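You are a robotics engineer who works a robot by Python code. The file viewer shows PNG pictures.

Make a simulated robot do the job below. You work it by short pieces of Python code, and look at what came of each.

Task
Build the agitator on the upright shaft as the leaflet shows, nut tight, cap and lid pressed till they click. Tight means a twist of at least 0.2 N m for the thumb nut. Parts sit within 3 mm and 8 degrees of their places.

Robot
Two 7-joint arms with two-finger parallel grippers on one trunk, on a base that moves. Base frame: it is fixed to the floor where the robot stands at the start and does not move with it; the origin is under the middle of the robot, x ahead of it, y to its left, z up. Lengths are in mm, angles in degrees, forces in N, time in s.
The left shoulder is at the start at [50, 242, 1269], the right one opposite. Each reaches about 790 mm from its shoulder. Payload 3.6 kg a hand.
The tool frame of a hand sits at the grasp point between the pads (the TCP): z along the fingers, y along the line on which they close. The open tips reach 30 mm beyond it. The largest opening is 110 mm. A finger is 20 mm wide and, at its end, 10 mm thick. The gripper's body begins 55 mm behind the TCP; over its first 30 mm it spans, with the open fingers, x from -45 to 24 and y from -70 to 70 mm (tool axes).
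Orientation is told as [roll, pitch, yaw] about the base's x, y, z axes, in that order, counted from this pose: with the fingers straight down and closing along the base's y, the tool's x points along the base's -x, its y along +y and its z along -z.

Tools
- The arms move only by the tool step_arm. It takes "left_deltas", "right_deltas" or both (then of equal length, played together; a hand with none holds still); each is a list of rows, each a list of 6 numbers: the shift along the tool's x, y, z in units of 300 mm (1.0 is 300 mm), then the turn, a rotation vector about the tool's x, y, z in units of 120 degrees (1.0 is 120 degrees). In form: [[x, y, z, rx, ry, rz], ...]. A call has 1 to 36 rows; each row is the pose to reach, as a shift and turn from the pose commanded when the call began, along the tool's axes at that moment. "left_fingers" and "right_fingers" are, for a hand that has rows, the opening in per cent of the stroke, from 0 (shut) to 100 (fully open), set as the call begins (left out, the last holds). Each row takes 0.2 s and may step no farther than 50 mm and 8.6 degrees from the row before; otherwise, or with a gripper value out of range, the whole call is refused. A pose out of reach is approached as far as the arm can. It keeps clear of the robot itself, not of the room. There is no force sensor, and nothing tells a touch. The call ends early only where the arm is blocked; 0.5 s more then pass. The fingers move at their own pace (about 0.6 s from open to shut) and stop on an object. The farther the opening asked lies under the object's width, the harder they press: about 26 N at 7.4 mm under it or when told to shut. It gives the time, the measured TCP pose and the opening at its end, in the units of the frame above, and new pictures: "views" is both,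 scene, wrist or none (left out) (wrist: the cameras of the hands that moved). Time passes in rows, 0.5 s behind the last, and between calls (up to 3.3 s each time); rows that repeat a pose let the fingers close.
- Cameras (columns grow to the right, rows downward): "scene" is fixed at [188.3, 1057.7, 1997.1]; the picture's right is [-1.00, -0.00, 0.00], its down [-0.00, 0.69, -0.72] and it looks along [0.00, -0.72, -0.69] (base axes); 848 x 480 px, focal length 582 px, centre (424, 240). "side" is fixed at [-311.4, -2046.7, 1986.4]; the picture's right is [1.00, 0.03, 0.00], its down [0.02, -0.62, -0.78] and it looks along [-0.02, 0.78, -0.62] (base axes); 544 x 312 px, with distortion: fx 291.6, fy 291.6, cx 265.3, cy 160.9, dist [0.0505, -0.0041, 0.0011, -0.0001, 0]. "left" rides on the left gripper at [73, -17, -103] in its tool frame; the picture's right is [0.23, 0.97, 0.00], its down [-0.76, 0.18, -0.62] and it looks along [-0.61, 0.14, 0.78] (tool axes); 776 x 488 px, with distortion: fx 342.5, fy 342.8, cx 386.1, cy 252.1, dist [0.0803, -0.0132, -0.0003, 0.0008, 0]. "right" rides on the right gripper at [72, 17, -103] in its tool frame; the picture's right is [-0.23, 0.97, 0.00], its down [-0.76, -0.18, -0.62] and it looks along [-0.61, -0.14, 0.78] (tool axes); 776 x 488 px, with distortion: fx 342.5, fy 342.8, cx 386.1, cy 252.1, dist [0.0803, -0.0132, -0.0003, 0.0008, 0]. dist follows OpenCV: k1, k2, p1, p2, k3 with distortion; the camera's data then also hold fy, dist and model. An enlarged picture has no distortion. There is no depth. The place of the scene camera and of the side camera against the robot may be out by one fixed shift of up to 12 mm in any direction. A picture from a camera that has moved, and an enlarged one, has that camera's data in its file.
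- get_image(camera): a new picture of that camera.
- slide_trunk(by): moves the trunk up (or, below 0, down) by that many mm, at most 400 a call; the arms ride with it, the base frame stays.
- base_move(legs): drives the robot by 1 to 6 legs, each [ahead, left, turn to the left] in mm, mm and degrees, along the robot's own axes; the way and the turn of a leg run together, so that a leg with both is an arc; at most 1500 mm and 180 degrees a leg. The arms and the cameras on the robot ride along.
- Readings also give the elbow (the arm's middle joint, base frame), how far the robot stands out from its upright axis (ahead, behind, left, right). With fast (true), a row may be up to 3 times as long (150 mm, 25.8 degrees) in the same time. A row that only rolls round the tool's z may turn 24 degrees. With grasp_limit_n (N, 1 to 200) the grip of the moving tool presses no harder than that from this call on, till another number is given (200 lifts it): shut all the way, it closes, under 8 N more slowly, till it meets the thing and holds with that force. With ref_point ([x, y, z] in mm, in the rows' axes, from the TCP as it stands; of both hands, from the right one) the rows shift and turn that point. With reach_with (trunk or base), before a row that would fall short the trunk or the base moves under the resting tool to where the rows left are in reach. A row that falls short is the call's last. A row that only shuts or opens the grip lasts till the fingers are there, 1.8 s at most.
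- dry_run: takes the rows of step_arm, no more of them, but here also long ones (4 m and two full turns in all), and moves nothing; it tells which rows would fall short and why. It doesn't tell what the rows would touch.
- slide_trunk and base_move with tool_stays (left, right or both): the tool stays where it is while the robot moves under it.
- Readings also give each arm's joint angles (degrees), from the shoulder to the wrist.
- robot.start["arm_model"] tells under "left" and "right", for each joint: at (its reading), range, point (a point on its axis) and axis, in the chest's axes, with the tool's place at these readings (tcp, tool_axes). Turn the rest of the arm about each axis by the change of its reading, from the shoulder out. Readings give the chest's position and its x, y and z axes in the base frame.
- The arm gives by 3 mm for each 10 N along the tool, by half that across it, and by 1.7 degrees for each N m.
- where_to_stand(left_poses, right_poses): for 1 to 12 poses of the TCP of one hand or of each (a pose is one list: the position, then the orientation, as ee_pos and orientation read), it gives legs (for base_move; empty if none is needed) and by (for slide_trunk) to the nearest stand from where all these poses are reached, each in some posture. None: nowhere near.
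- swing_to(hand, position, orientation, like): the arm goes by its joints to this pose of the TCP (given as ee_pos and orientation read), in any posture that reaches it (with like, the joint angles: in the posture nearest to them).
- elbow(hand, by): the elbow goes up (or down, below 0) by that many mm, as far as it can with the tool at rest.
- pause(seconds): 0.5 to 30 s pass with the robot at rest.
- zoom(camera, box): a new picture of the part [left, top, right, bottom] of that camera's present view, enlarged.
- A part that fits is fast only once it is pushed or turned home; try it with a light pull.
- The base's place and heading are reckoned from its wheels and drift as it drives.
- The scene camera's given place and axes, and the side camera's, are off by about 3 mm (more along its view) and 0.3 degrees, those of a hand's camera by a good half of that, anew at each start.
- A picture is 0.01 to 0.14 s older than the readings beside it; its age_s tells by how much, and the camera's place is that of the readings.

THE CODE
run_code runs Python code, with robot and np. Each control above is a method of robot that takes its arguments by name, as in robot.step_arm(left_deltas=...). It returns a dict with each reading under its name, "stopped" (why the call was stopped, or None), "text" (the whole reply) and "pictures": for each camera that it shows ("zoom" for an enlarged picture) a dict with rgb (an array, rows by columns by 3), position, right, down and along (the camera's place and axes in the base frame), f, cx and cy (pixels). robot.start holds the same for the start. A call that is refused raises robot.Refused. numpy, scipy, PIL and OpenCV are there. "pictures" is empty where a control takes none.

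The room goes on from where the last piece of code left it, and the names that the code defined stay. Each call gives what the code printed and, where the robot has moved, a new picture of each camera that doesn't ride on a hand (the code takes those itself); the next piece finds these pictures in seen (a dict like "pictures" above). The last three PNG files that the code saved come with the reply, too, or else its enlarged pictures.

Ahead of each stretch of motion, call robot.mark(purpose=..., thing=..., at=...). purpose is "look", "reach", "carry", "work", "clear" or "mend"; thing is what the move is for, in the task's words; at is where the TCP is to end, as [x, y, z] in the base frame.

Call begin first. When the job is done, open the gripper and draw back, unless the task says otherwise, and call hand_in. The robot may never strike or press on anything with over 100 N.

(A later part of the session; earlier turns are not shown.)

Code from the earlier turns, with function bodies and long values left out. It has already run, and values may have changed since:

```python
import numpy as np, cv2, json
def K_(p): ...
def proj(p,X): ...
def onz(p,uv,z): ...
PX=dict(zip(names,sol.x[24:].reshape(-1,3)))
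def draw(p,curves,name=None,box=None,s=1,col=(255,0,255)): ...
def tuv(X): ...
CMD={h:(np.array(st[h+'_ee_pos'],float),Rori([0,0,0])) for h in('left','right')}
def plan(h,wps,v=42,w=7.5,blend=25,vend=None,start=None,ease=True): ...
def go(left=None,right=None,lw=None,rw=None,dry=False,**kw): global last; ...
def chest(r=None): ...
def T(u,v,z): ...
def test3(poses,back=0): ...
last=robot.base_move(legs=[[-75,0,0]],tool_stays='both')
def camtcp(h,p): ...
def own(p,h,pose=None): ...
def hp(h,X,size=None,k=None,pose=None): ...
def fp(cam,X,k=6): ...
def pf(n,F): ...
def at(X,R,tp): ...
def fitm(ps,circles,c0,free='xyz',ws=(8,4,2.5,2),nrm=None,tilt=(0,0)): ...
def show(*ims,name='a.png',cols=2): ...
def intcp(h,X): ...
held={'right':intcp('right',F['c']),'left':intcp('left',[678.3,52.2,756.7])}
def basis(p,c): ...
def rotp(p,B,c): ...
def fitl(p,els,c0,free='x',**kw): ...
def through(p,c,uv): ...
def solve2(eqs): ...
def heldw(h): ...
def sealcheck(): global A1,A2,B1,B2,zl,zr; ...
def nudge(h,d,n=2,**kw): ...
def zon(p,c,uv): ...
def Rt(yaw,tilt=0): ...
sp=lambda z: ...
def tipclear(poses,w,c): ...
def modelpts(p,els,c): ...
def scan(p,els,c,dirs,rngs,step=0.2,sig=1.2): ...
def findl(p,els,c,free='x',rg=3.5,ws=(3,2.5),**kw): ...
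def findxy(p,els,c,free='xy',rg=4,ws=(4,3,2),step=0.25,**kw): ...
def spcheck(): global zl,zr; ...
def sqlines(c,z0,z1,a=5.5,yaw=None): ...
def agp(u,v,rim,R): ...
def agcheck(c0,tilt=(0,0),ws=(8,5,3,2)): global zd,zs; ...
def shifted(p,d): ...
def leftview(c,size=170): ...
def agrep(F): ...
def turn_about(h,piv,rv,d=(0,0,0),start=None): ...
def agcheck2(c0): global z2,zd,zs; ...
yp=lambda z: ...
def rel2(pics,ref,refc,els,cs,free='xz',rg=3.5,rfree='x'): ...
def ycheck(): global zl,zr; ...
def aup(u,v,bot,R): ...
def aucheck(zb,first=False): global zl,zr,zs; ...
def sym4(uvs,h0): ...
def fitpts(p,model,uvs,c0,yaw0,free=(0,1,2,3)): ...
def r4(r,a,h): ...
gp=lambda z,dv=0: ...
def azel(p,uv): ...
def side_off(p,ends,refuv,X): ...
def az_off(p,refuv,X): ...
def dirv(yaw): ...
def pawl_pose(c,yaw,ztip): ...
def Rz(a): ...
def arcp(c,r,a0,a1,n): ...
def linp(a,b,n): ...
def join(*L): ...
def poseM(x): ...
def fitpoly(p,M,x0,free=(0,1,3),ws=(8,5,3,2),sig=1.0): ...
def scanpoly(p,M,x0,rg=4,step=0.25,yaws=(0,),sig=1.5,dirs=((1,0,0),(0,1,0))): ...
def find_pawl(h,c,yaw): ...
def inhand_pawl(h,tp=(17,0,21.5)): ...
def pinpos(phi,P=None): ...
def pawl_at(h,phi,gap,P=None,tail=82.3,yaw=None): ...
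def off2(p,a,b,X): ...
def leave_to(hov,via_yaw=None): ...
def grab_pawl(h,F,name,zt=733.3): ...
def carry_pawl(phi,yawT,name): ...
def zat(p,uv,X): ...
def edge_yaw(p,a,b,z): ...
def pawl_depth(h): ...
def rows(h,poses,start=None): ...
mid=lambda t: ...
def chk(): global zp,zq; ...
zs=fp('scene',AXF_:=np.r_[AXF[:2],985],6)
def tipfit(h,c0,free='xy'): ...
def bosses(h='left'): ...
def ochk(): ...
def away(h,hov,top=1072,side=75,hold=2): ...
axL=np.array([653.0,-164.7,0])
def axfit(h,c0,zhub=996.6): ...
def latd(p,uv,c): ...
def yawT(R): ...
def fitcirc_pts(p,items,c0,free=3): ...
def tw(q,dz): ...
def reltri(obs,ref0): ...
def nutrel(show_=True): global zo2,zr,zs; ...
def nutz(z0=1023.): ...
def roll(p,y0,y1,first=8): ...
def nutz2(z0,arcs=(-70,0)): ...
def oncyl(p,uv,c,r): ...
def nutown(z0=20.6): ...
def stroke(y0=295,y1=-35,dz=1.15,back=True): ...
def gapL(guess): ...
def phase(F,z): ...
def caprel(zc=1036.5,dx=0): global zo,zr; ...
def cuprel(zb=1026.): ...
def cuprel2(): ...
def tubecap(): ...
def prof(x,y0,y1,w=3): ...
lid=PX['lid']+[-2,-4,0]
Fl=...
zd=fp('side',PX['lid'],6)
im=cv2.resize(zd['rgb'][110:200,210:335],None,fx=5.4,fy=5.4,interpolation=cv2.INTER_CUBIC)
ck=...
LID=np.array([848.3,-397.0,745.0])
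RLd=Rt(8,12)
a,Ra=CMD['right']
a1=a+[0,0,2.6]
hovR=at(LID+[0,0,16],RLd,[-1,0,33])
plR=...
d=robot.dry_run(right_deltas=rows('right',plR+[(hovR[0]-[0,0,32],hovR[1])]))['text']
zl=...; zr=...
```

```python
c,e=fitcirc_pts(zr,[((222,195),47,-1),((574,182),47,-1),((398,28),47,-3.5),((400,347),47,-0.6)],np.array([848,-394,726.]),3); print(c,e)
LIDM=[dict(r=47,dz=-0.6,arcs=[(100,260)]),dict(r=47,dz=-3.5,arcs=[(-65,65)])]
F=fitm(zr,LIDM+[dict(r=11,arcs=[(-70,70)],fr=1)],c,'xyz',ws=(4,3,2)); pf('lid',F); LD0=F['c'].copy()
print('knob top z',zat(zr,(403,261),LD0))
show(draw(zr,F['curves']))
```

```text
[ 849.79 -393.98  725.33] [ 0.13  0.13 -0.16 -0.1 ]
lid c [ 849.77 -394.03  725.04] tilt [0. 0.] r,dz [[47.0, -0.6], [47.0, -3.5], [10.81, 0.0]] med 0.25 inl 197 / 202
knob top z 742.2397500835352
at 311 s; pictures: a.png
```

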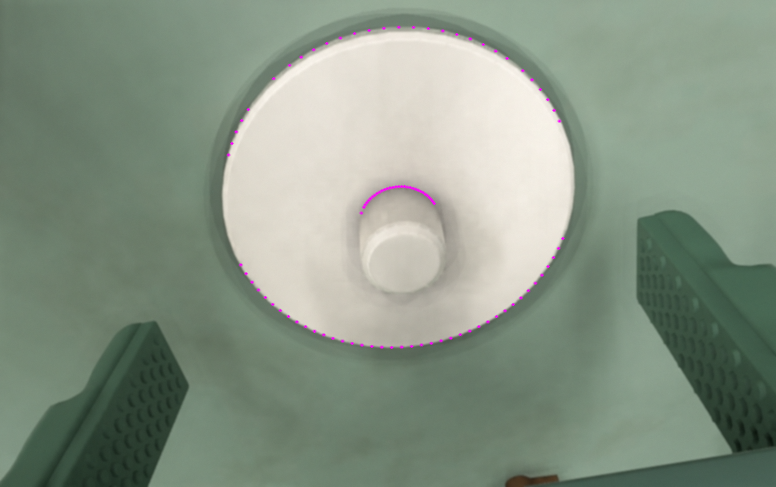

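```python
gR=at(LD0+[0,0,4.6]+dirv(8)*1.2,RLd,[-1,0,33])
robot.mark(purpose='reach',thing='white lid',at=gR[0].tolist())
pl=plan('right',[(gR[0]+[0,0,16],RLd),gR],v=8,vend=2.5,blend=3); print(len(pl))
go(right=pl,rw=34)
def lidfit(c,free='xyz',ext=()):
    z=hp('right',c+[0,0,3],115); F=findxy(z,[dict(r=47,dz=-0.6,arcs=[(95,120),(172,192),(255,270)]),dict(r=47,dz=-3.5,arcs=[(-80,80)]),dict(r=10.8,arcs=[(-60,60)])],c,free,rg=2.5,step=0.25,ws=(4,3,2)); return F,z
F,zr=lidfit(LD0); e=F['c']-LD0; print(F['c'],e,F['med']); ims=[draw(zr,F['curves'])]
if np.abs(e[:2]).max()<2.5 and abs(e[2])<2.2:
    go(right=[CMD['right']],rw=0)
    F,zr=lidfit(F['c']); held['right']=intcp('right',F['c']); print(F['c'],held,F['med']); ims.append(draw(zr,F['curves']))
show(*ims,hp('left',LID+[2,0,0],110)['rgb'])
```

```text
7
right t 313.0 pos [ 840.9 -394.2  764. ] meas-cmd [-2.2 -0.5  2.3] rot [0.2  0.19 0.29] w 34.4 q [89, 12, -107, 36, 114, -67, 36] elb [532.0, -426.0, 1050.0]
[ 850.81 -392.81  726.68] [1.04 1.22 1.63] 0.25
right t 313.5 pos [ 841.3 -394.1  764.2] meas-cmd [-1.8 -0.4  2.5] rot [0.21 0.29 0.29] w 20.4 q [89, 11, -107, 35, 114, -67, 35] elb [533.0, -428.0, 1050.0]
[ 850.08 -394.12  726.53] {'right': array([ 0.51, -0.08, 35.86])} 0.23
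at 314 s; pictures: scene, side, a.png
```

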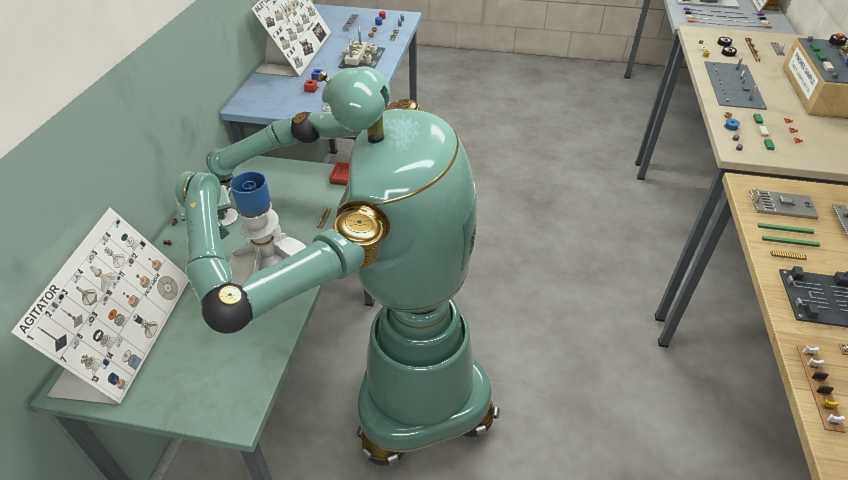

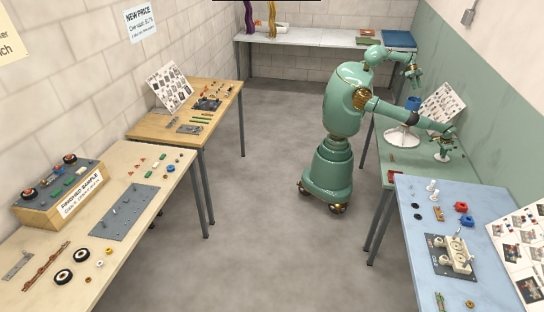

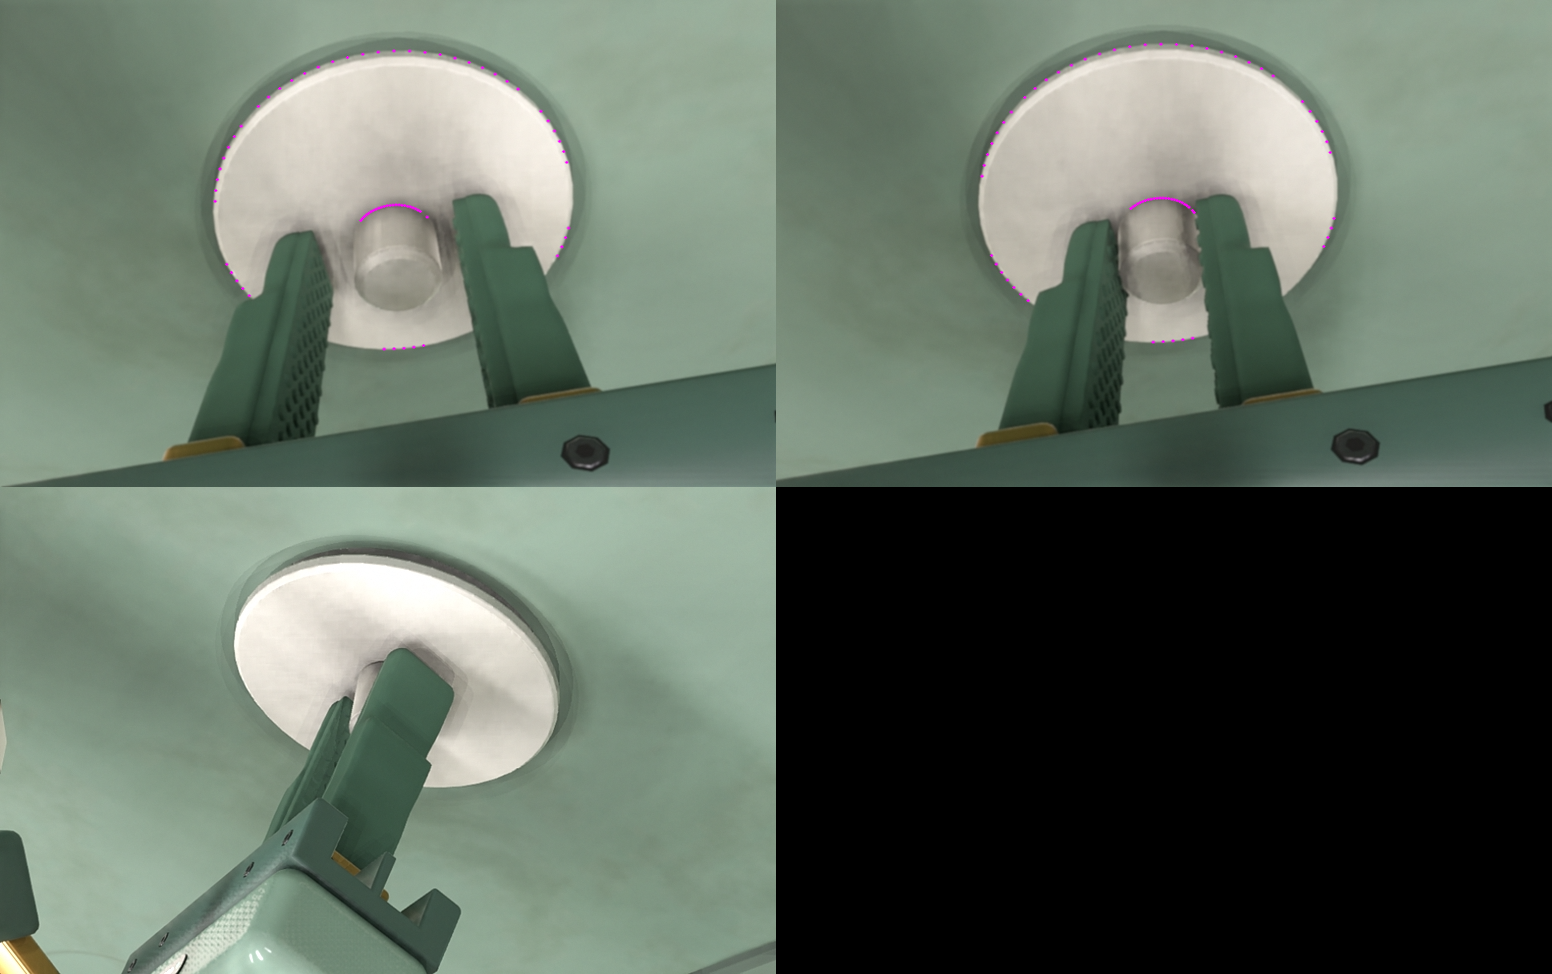

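```python
b,Rb=CMD['right']; axC=np.array([653.3,-165.8,0])
tgR=at(axC+[0,0,1060],Rb,held['right']); hi=tgR[0][2]+11; print(tgR[0])
plR=plan('right',[(b+[0,0,45],Rb),(T(170,-160,1010),Rb),(T(75,-85,hi),Rb),(tgR[0]*[1,1,0]+[0,0,hi],Rb),tgR],blend=10,vend=4)
d=robot.dry_run(right_deltas=rows('right',plR+[(tgR[0]-[0,0,25],Rb)]))['text']; print(d); print([tuv(p+R@held['right']).round().tolist() for p,R in plR])
if 'every row' in d:
    robot.mark(purpose='carry',thing='white lid',at=tgR[0].tolist()); go(right=plR)
    F,zr=lidfit(heldw('right')); print(intcp('right',F['c']),F['med'])
    zo=hp('left',axL+[0,0,1050],120); zs=fp('scene',AXF_+[0,0,65],6); zn=hp('right',axC+[0,0,1040]+dirv(188)*35,80)
    show(draw(zr,F['curves']),zo['rgb'],zs['rgb'],zn['rgb'])
```

```text
[ 646.35 -165.41 1095.19]
every row is in reach
[[235.0, -193.0, 742.0], [234.0, -193.0, 773.0], [224.0, -187.0, 810.0], [213.0, -181.0, 847.0], [203.0, -174.0, 884.0], [192.0, -168.0, 921.0], [182.0, -162.0, 958.0], [163.0, -148.0, 989.0], [139.0, -129.0, 1013.0], [115.0, -111.0, 1037.0], [91.0, -92.0, 1061.0], [65.0, -67.0, 1071.0], [37.0, -40.0, 1071.0], [19.0, -23.0, 1071.0], [8.0, -13.0, 1071.0], [2.0, -6.0, 1069.0], [0.0, -5.0, 1064.0], [0.0, -5.0, 1060.0]]
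right t 317.6 pos [ 643.7 -165.3 1098.7] meas-cmd [-2.7  0.1  3.5] rot [-0.   -0.    0.15] w 20.4 q [142, 12, -106, 100, 143, -89, 99] elb [472.0, -420.0, 1322.0]
[ 0.59 -0.05 35.68] 0.24
at 318 s; pictures: scene, side, a.png
```

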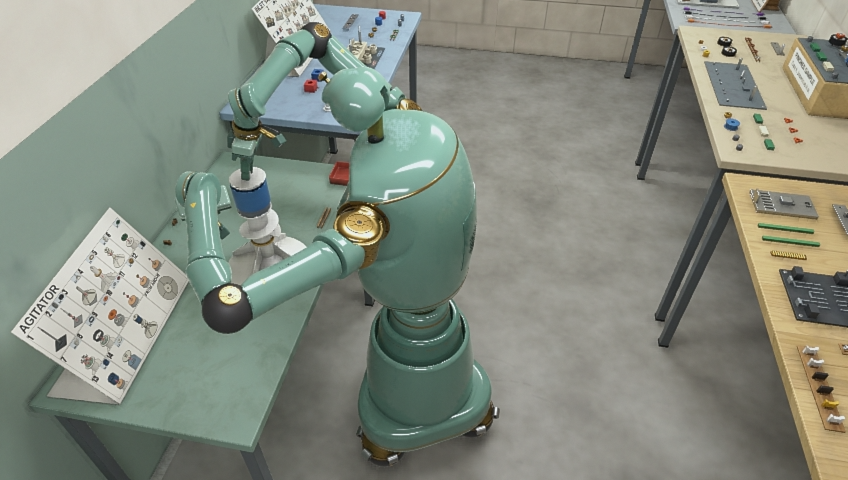

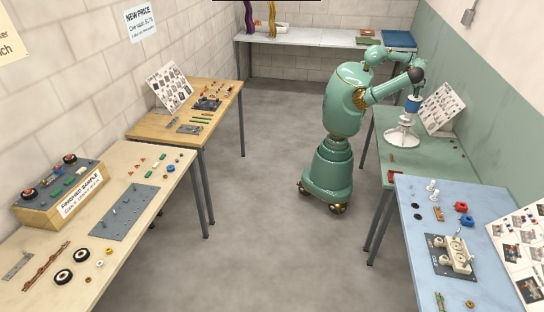

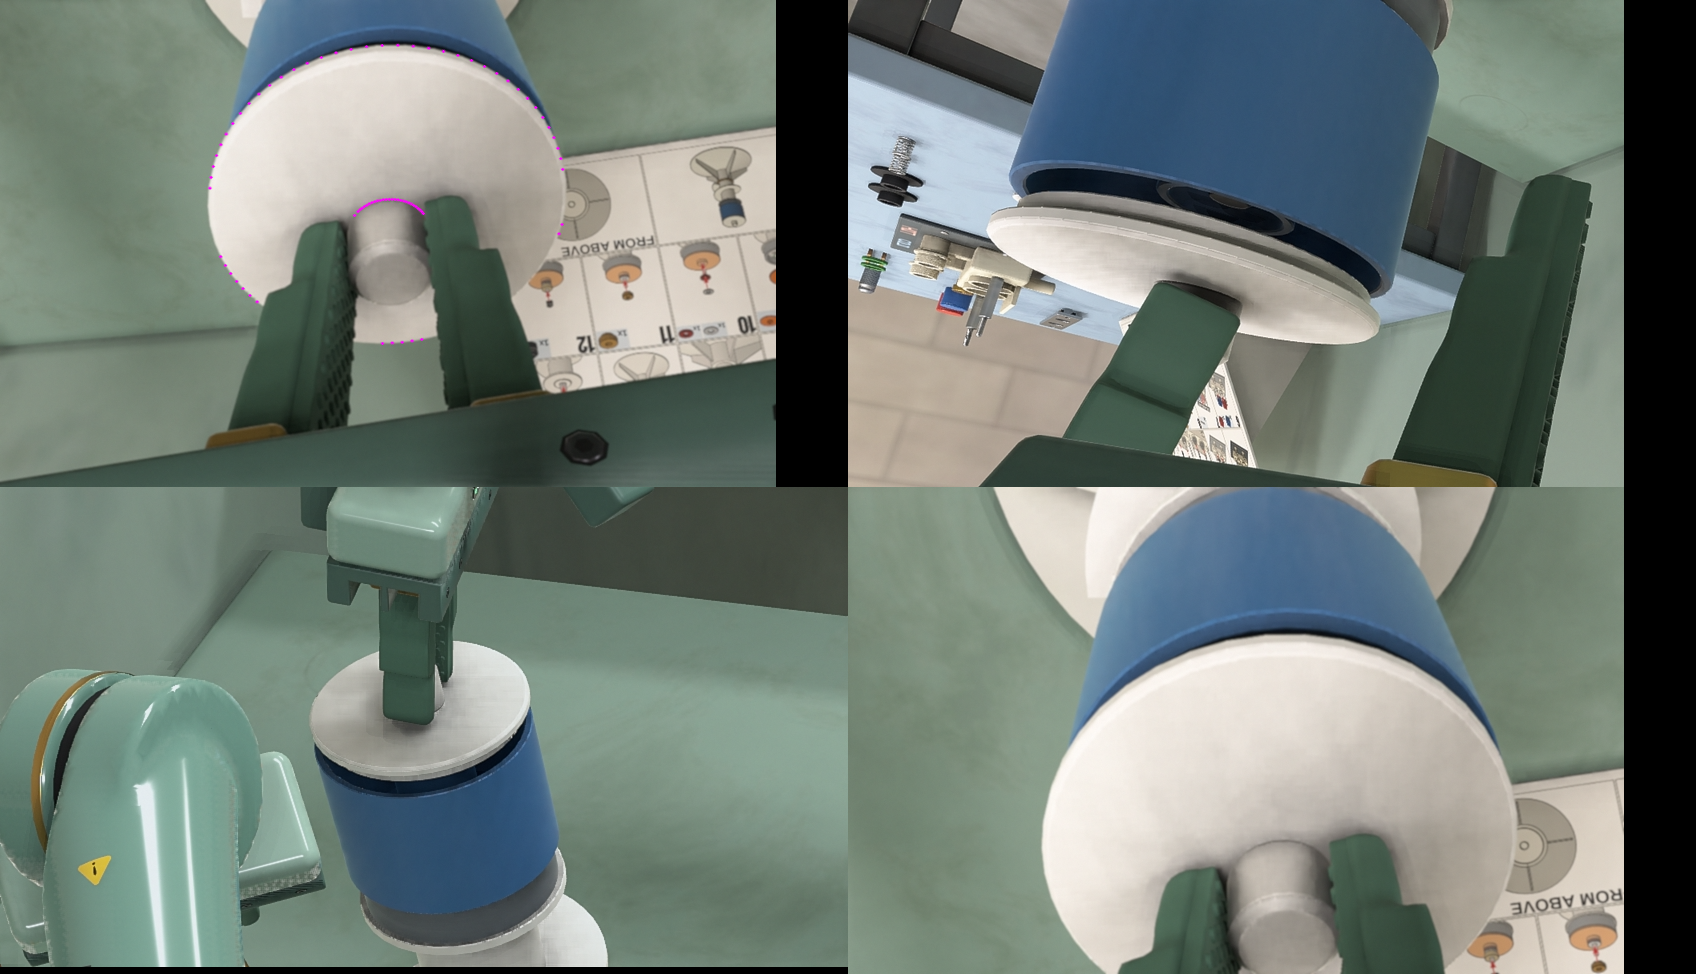

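```python
def lidrel(zl_=1066.,plug=True):
    zo=hp('left',axL+[0,0,1040],105)
    A=findl(zo,[dict(r=47,side=(-50,-6)),dict(r=47,dz=-65.7,arcs=[(-65,65)])],np.array([652.3,-164.7,1050.3]),'xz',rg=2); pf('cup',A)
    els=[dict(r=47,dz=-3.5,arcs=[(-80,80)]),dict(r=46.8,dz=-0.2,arcs=[(92,150),(210,268)])]
    B=findl(zo,els,np.array([652.3,-164.7,zl_]),'xz',rg=3,ws=(4,3,2)); B=fitl(zo,els,B['c'],'xzb',ws=(3,2)); pf('lid',B)
    zn=hp('right',axC+[0,0,1035]+dirv(188)*22,105); hl=heldw('right')
    C=findxy(zn,[dict(r=47,dz=-3.5,arcs=[(-40,40)]),dict(r=47,dz=-1.8,arcs=[(65,100),(-100,-65)])],hl,'xy',rg=1.5,step=0.2,ws=(4,3,2))
    zc=hl[2]-(B['c'][2]-A['c'][2])
    D=findxy(zn,[dict(r=47,side=(-58,-12)),dict(r=47,dz=-65.7,arcs=[(-45,45)])],np.r_[hl[:2],zc],'xy',rg=3,step=0.2,ws=(4,3,2))
    dl=B['c']-A['c']; dr=C['c']-D['c']; lr=basis(zn,hl)[:,0]
    d=solve2([(A['B'][:,0],dl@A['B'][:,0]),(lr,dr@lr)])
    print('left lid-cup',dl,'own lid-cup',dr,C['med'],D['med'],'=> offset',d,'lid in hand',intcp('right',C['c']))
    show(draw(zo,A['curves']+B['curves']),draw(zn,C['curves']+D['curves'])); return d,dl
d,dl=lidrel()
```

```text
cup c [ 652.2 -164.7 1050.2] tilt [0. 0.] r,dz [[47.0, 0.0], [47.0, -65.7]] med 0.26 inl 78 / 92
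lid c [ 651.01 -164.75 1064.91] tilt [ 0.   -0.17] r,dz [[47.0, -3.5], [46.8, -0.2]] med 0.27 inl 85 / 96
left lid-cup [-1.18 -0.04 14.72] own lid-cup [-0.82 -1.   14.72] 0.26 0.31 => offset [-1.15 -0.93] lid in hand [ 0.58 -0.1  35.85]
at 318 s; pictures: a.png
```

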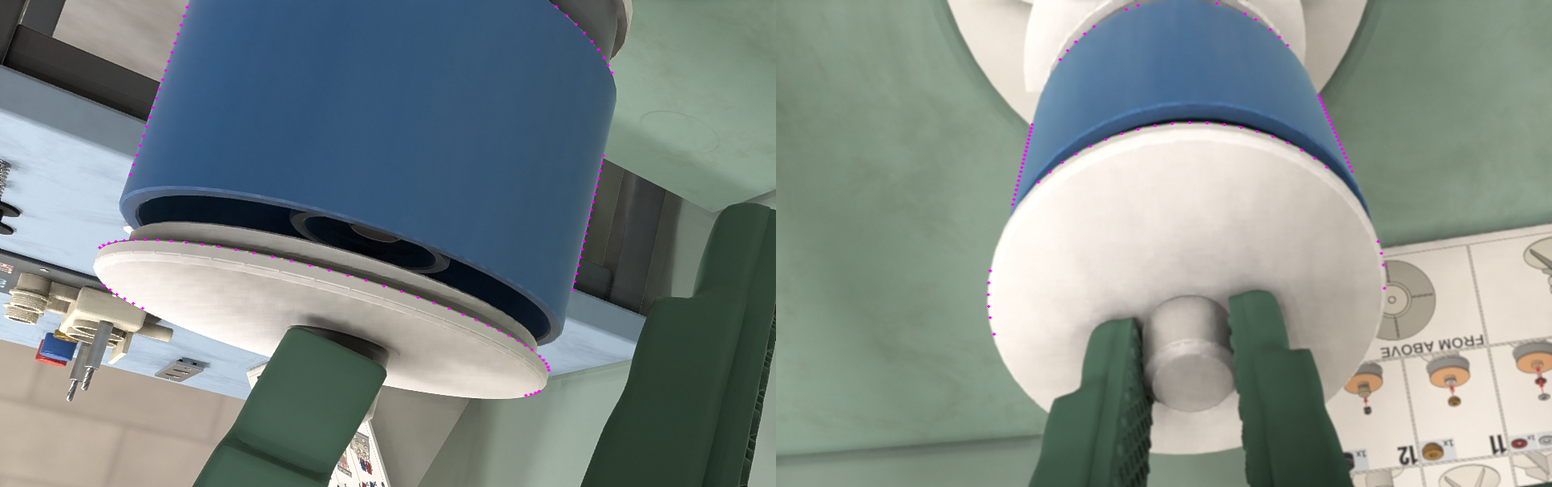

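```python
p,R=CMD['right']; e=np.array([1.0,0.85,0])
go(right=[(p+e*0.6-[0,0,1.2],R),(p+e-[0,0,2.6],R),(p+e-[0,0,3.5],R)])
d,dl=lidrel(1061.5)
```

```text
right t 318.5 pos [ 645.2 -164.7 1094. ] meas-cmd [-2.2 -0.1  2.3] rot [-0.   -0.1   0.15] w 20.4 q [142, 12, -106, 100, 142, -89, 99] elb [478.0, -420.0, 1322.0]
cup c [ 652.1  -164.71 1050.3 ] tilt [0. 0.] r,dz [[47.0, 0.0], [47.0, -65.7]] med 0.26 inl 78 / 93
lid c [ 653.2  -164.67 1061.29] tilt [ 0.   -0.15] r,dz [[47.0, -3.5], [46.8, -0.2]] med 0.37 inl 86 / 98
left lid-cup [ 1.1   0.04 10.99] own lid-cup [ 1.35 -0.59 10.99] 0.27 0.26 => offset [ 1.13 -0.55] lid in hand [ 0.61 -0.09 35.84]
at 318 s; pictures: scene, side, a.png
```

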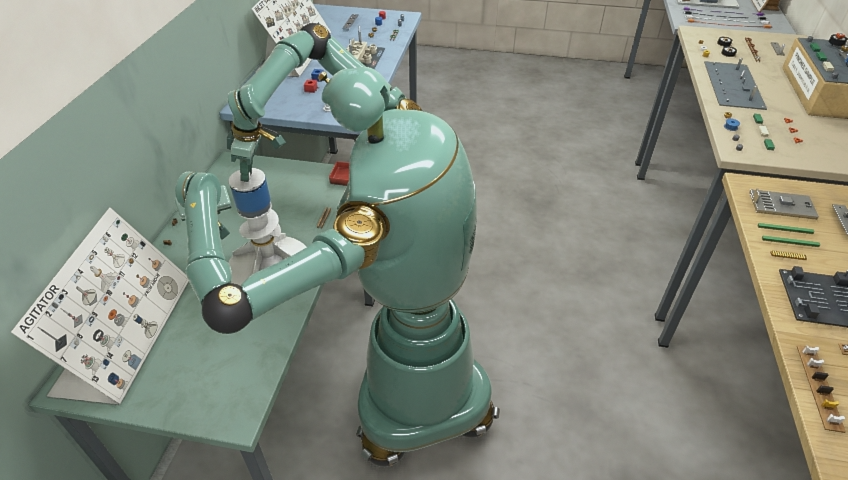

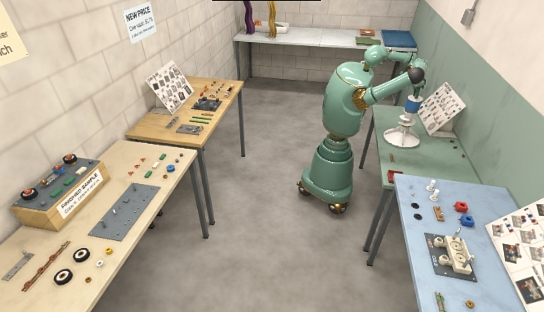

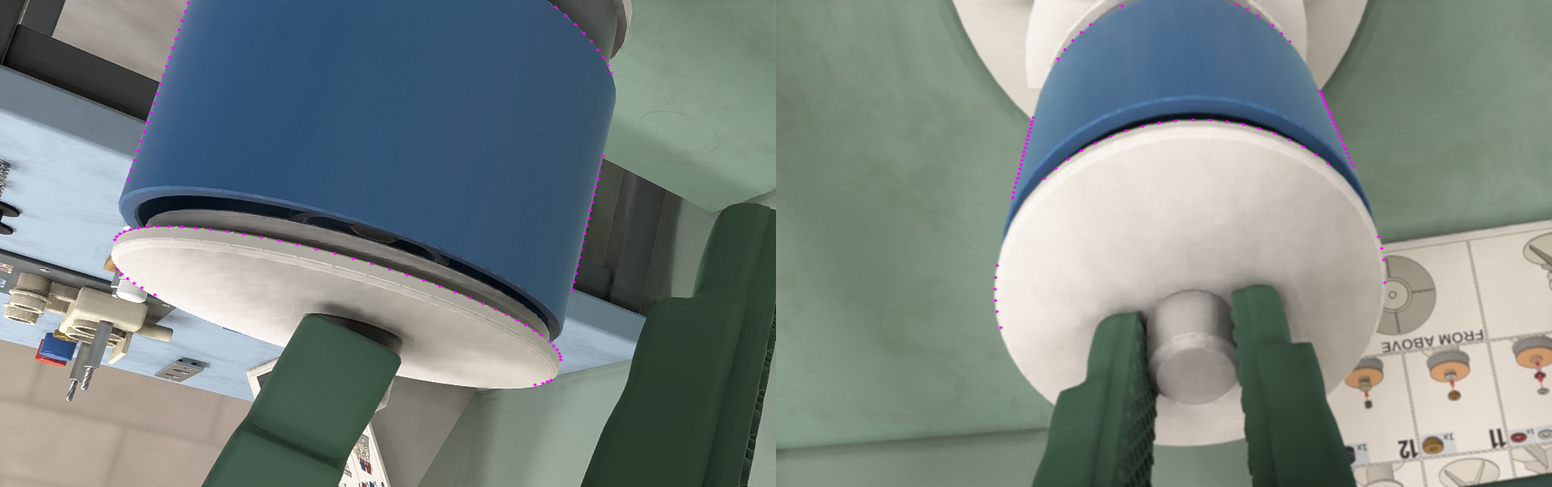

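```python
p,R=CMD['right']; e=np.array([-1.0,0.5,0])
go(right=[(p+e*0.6-[0,0,0.3],R),(p+e-[0,0,0.7],R)])
d,dl=lidrel(1060.5)
```

```text
right t 318.9 pos [ 644.7 -164.8 1093.6] meas-cmd [-1.7 -0.7  2.6] rot [-0.   -0.1   0.15] w 20.4 q [142, 12, -106, 100, 142, -89, 99] elb [478.0, -420.0, 1322.0]
cup c [ 652.1  -164.71 1050.28] tilt [0. 0.] r,dz [[47.0, 0.0], [47.0, -65.7]] med 0.26 inl 78 / 94
lid c [ 652.38 -164.7  1060.79] tilt [ 0.   -0.12] r,dz [[47.0, -3.5], [46.8, -0.2]] med 0.33 inl 86 / 96
left lid-cup [ 0.28  0.01 10.51] own lid-cup [ 0.72 -0.52 10.51] 0.25 0.21 => offset [ 0.3  -0.44] lid in hand [ 0.58 -0.03 35.85]
at 319 s; pictures: scene, side, a.png
```

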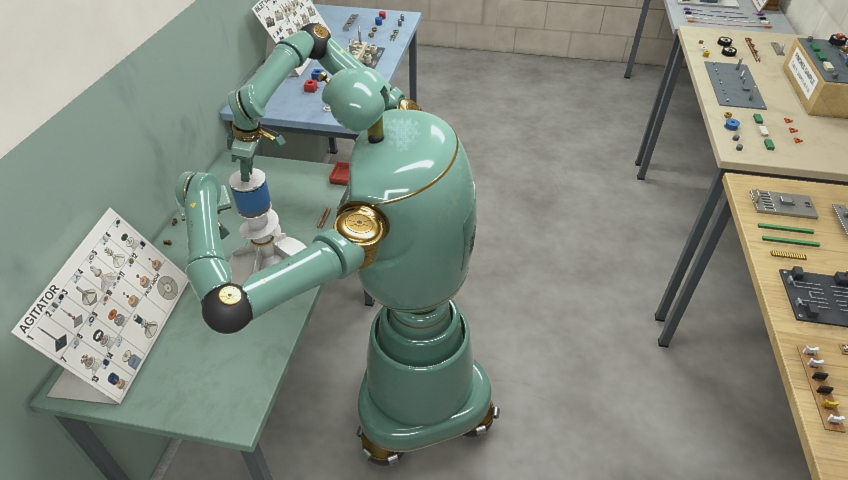

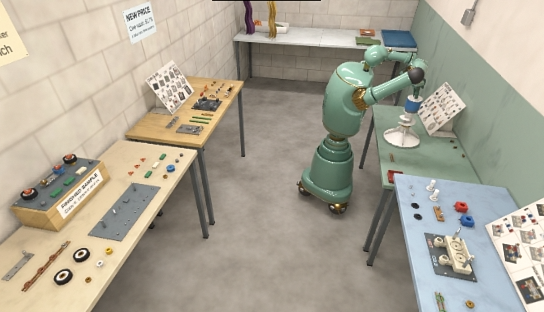

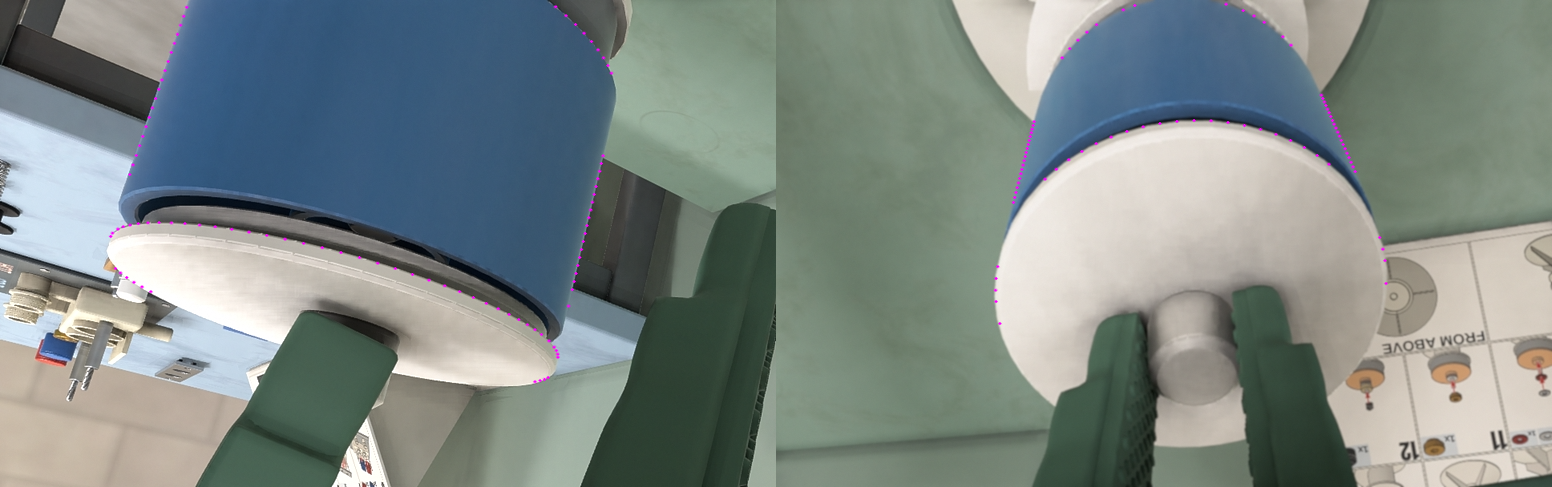

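```python
p,R=CMD['right']; LP0=p+np.array([-0.6,0.55,0])
robot.mark(purpose='work',thing='white lid',at=(LP0-[0,0,9]).tolist())
go(right=[(LP0-[0,0,k],R) for k in (0.7,2,3.7,5.5,7.5,9)])
d,dl=lidrel(1055)
```

```text
right t 320.4 pos [ 642.6 -164.3 1087.7] meas-cmd [-3.2 -0.8  5.7] rot [-0.01 -0.2   0.05] w 20.4 q [141, 12, -107, 101, 141, -88, 99] elb [478.0, -416.0, 1320.0]
cup c [ 652.26 -164.7  1050.05] tilt [0. 0.] r,dz [[47.0, 0.0], [47.0, -65.7]] med 0.49 inl 75 / 90
lid c [ 651.75 -164.72 1054.49] tilt [ 0.   -0.18] r,dz [[47.0, -3.5], [46.8, -0.2]] med 0.23 inl 89 / 94
left lid-cup [-0.51 -0.02  4.44] own lid-cup [-0.23  0.23  4.44] 0.26 0.25 => offset [-0.52  0.29] lid in hand [ 0.57 -0.12 35.85]
at 320 s; pictures: scene, side, a.png
```

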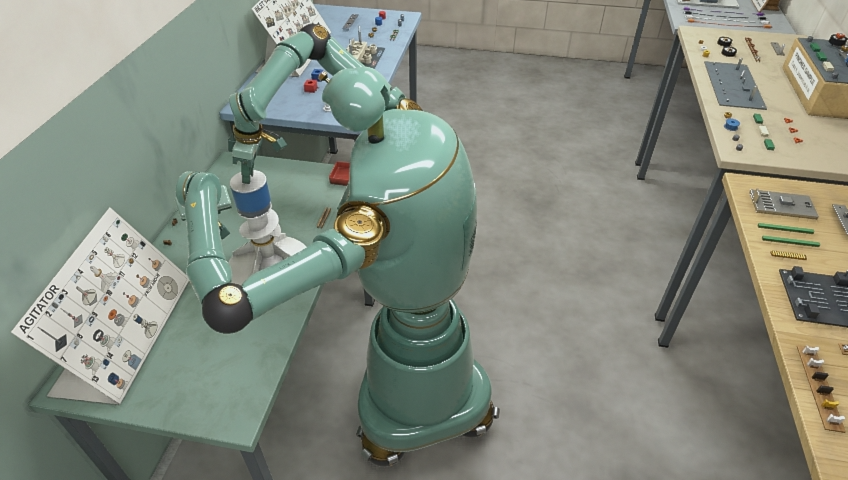

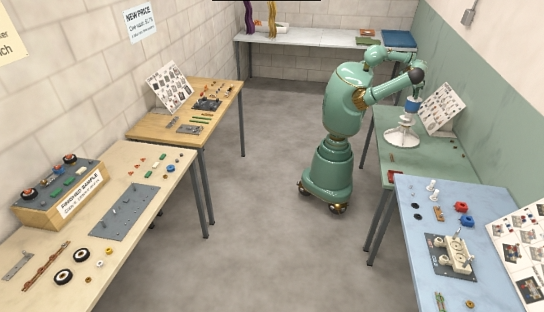

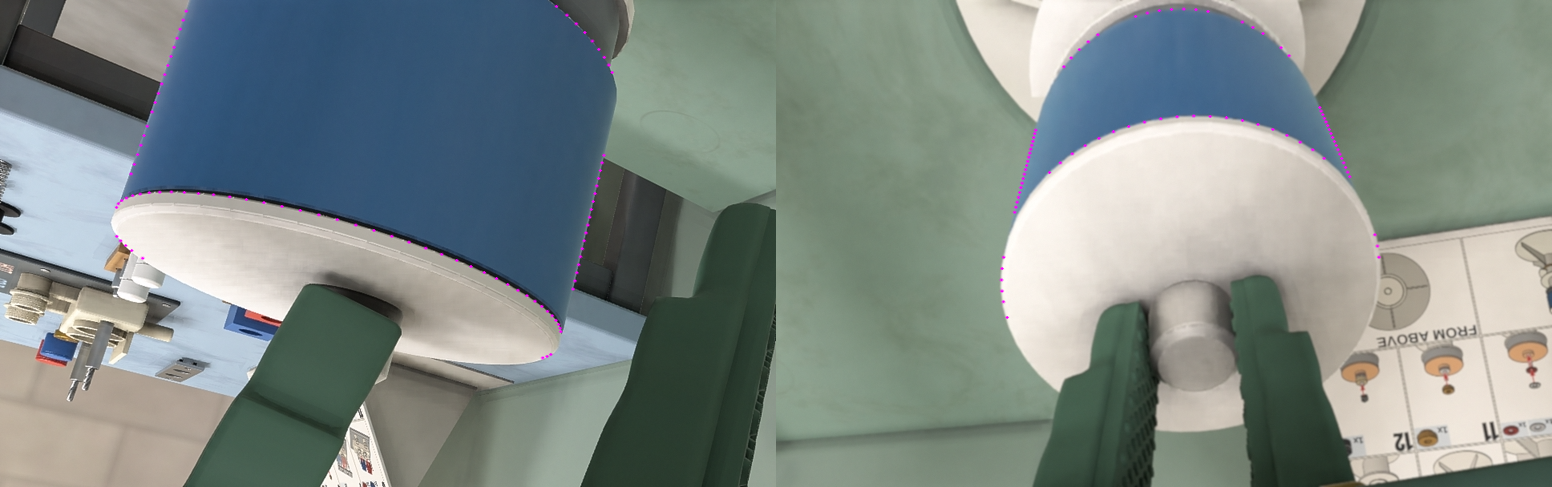

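```python
R=CMD['right'][1]
robot.mark(purpose='work',thing='white lid',at=list(map(float,LP0-[0,0,16])))
W=[(LP0-[0,0,z],R) for z in (11,13,15,16,16)]
go(right=W)
print('meas-cmd',np.array(last['right_ee_pos'])-CMD['right'][0])
d,dl=lidrel(1054)
```

```text
right t 321.5 pos [ 642.9 -165.2 1087.5] meas-cmd [-2.9 -1.7 12.5] rot [-0.03 -0.7   0.05] w 20.4 q [141, 12, -107, 102, 140, -88, 100] elb [478.0, -416.0, 1320.0]
meas-cmd [-2.85 -1.69 12.51]
cup c [ 652.67 -164.69 1049.77] tilt [0. 0.] r,dz [[47.0, 0.0], [47.0, -65.7]] med 0.43 inl 76 / 90
lid c [ 652.48 -164.69 1053.44] tilt [ 0.   -0.06] r,dz [[47.0, -3.5], [46.8, -0.2]] med 0.23 inl 85 / 89
left lid-cup [-0.19 -0.01  3.66] own lid-cup [ 0.71 -0.14  3.66] 0.31 0.26 => offset [-0.19  0.04] lid in hand [ 0.47 -0.15 35.87]
at 322 s; pictures: scene, side, a.png
```

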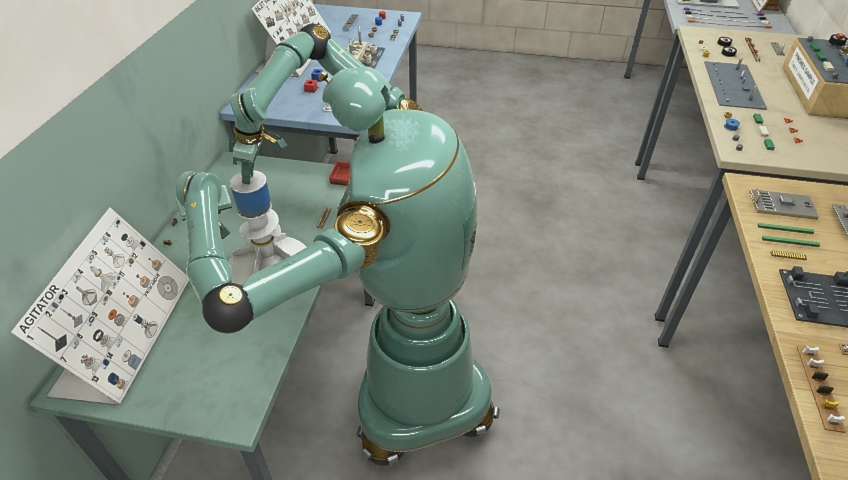

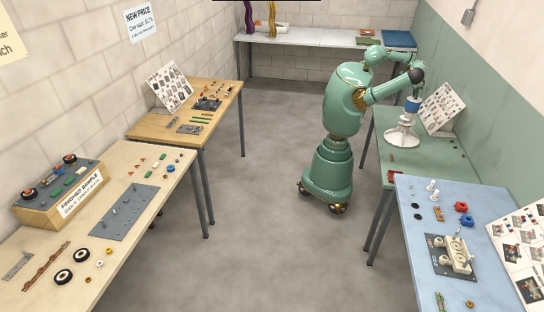

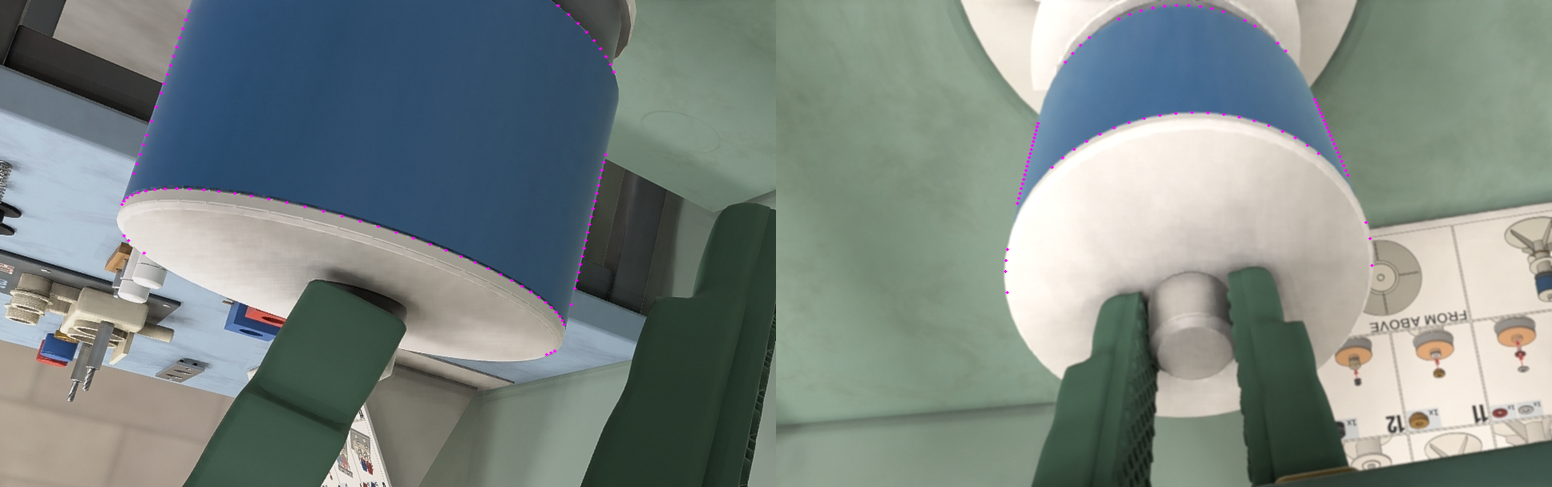

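```python
z1=hp('left',axL+[0,0,1051]+dirv(70)*47,25)
z2=hp('left',axL+[0,0,1051]+dirv(10)*47,25)
z3=hp('left',axL+[0,0,1051]+dirv(135)*47,25)
z4=hp('right',axC+[0,0,1051]+dirv(188)*47,30)
from PIL import Image
im=np.vstack([np.hstack([z1['rgb'],z2['rgb']]),np.hstack([z3['rgb'],z4['rgb']])])
Image.fromarray(im).save('a.png')
seam0=(z1,z2,z3,z4)
```

```text
at 322 s; pictures: a.png
```

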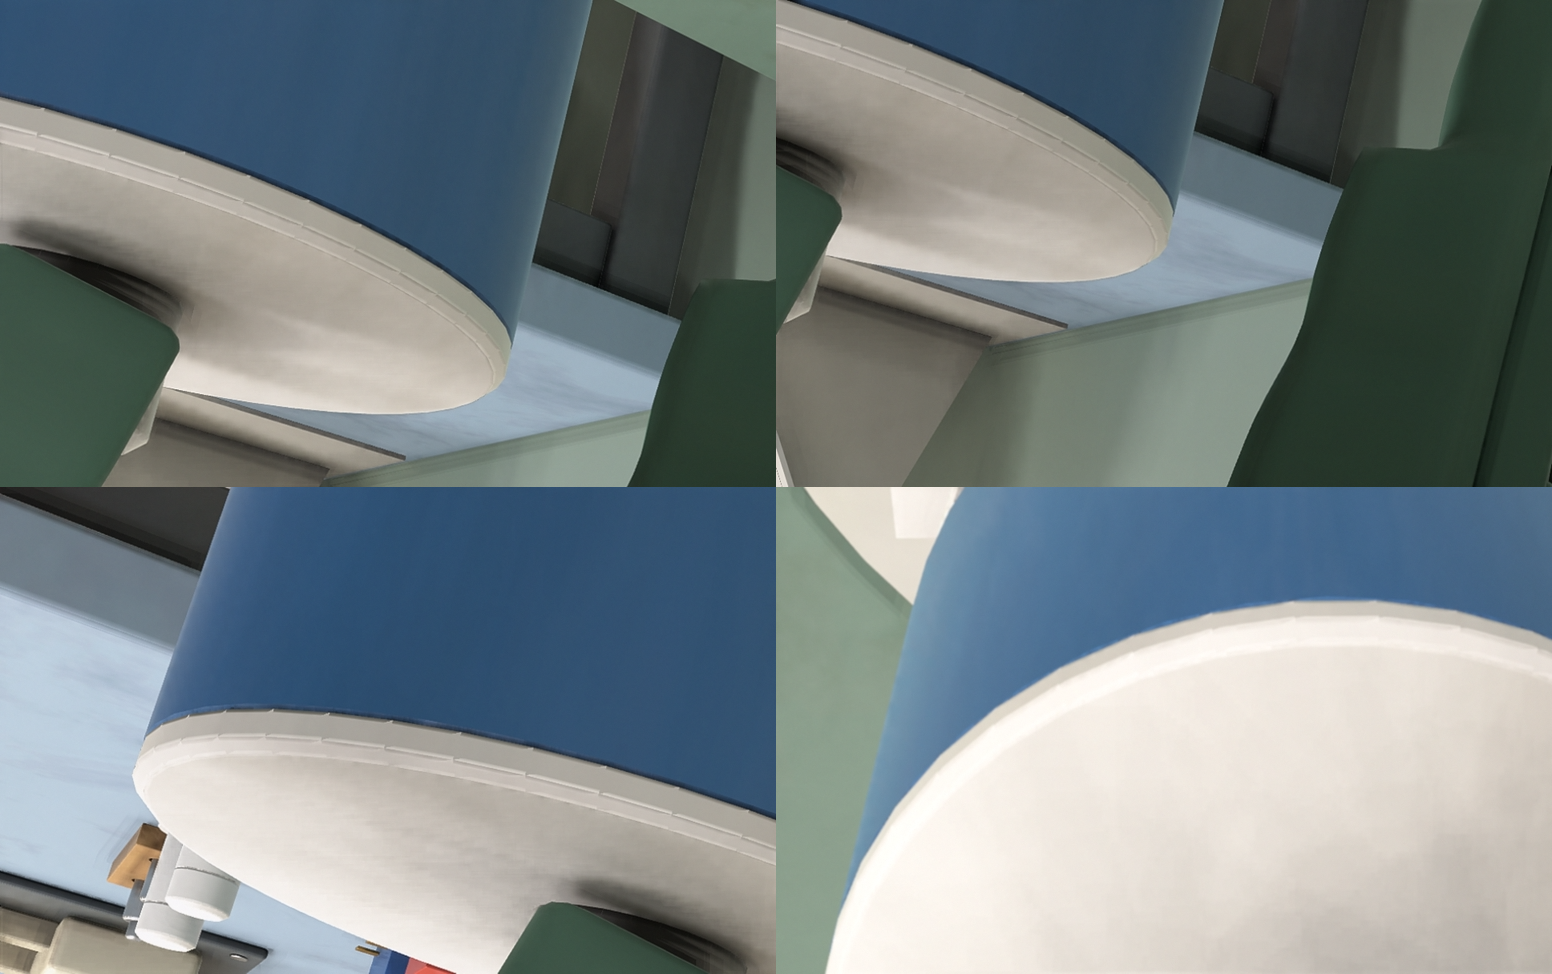

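```python
robot.mark(purpose='work',thing='white lid',at=list(map(float,LP0-[0,0,3.6])))
W=[(LP0-[0,0,z],R) for z in (11,7,5,3.6)]
go(right=W)
d,dl=lidrel(1055.5)
z1=hp('left',axL+[0,0,1053]+dirv(100)*47,25)
z2=hp('left',axL+[0,0,985]+dirv(100)*47,25)
Image.fromarray(np.hstack([z1['rgb'],z2['rgb']])).save('b.png')
```

```text
right t 322.6 pos [ 643.6 -164.1 1089.4] meas-cmd [-2.2 -0.6  2. ] rot [-0.39  0.02  0.06] w 20.4 q [142, 12, -107, 101, 142, -88, 99] elb [473.0, -421.0, 1320.0]
cup c [ 651.53 -164.73 1051.45] tilt [0. 0.] r,dz [[47.0, 0.0], [47.0, -65.7]] med 0.5 inl 73 / 97
lid c [ 651.75 -164.72 1054.98] tilt [0.   0.28] r,dz [[47.0, -3.5], [46.8, -0.2]] med 0.36 inl 83 / 88
left lid-cup [0.22 0.01 3.52] own lid-cup [0.6  0.09 3.52] 0.35 0.26 => offset [0.22 0.17] lid in hand [ 0.45  0.01 35.88]
at 323 s; pictures: scene, side, a.png, b.png
```

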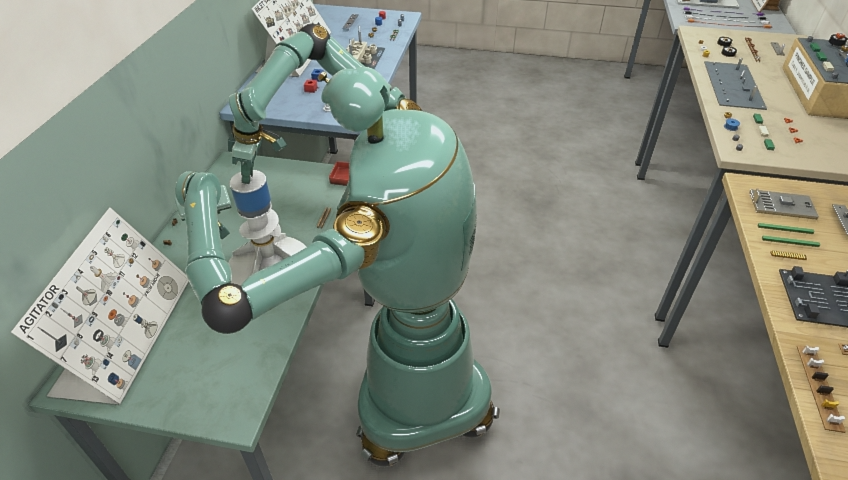

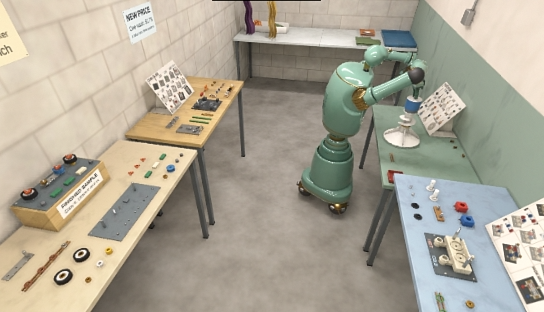

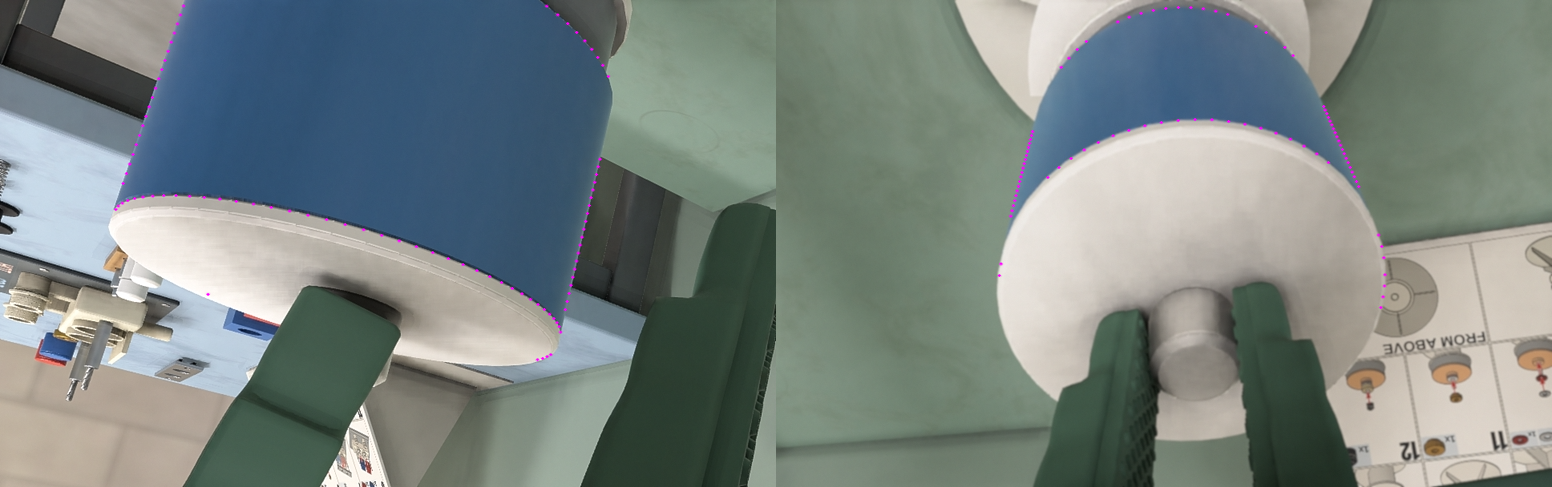

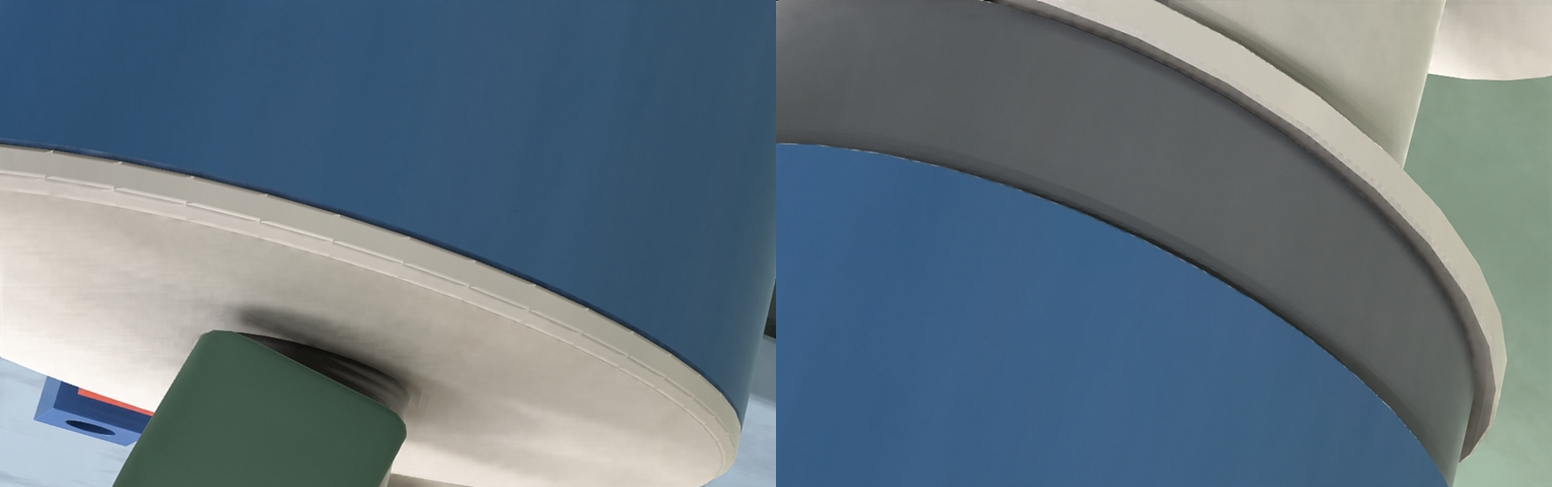

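```python
robot.mark(purpose='work',thing='white lid',at=list(map(float,LP0+[0.6,0,-9])))
W=[(LP0+[0.6,0,-z],R) for z in (5,7,9)]
go(right=W)
d,dl=lidrel(1053.7)
z1=hp('left',axL+[0,0,985]+dirv(130)*47,25)
z2=hp('left',axL+[0,0,985]+dirv(100)*47,25)
Image.fromarray(np.hstack([z1['rgb'],z2['rgb']])).save('b.png')
```

```text
right t 323.4 pos [ 644.  -164.  1086.6] meas-cmd [-2.4 -0.5  4.6] rot [-0.11 -0.2   0.13] w 20.4 q [141, 12, -107, 101, 141, -88, 99] elb [476.0, -417.0, 1320.0]
cup c [ 652.34 -164.7  1049.51] tilt [0. 0.] r,dz [[47.0, 0.0], [47.0, -65.7]] med 0.84 inl 50 / 88
lid c [ 652.25 -164.7  1053.22] tilt [0.   0.17] r,dz [[47.0, -3.5], [46.8, -0.2]] med 0.29 inl 84 / 91
left lid-cup [-0.09 -0.    3.71] own lid-cup [0.52 0.02 3.71] 0.28 0.25 => offset [-0.1   0.14] lid in hand [ 0.47 -0.05 35.87]
at 323 s; pictures: scene, side, a.png, b.png
```

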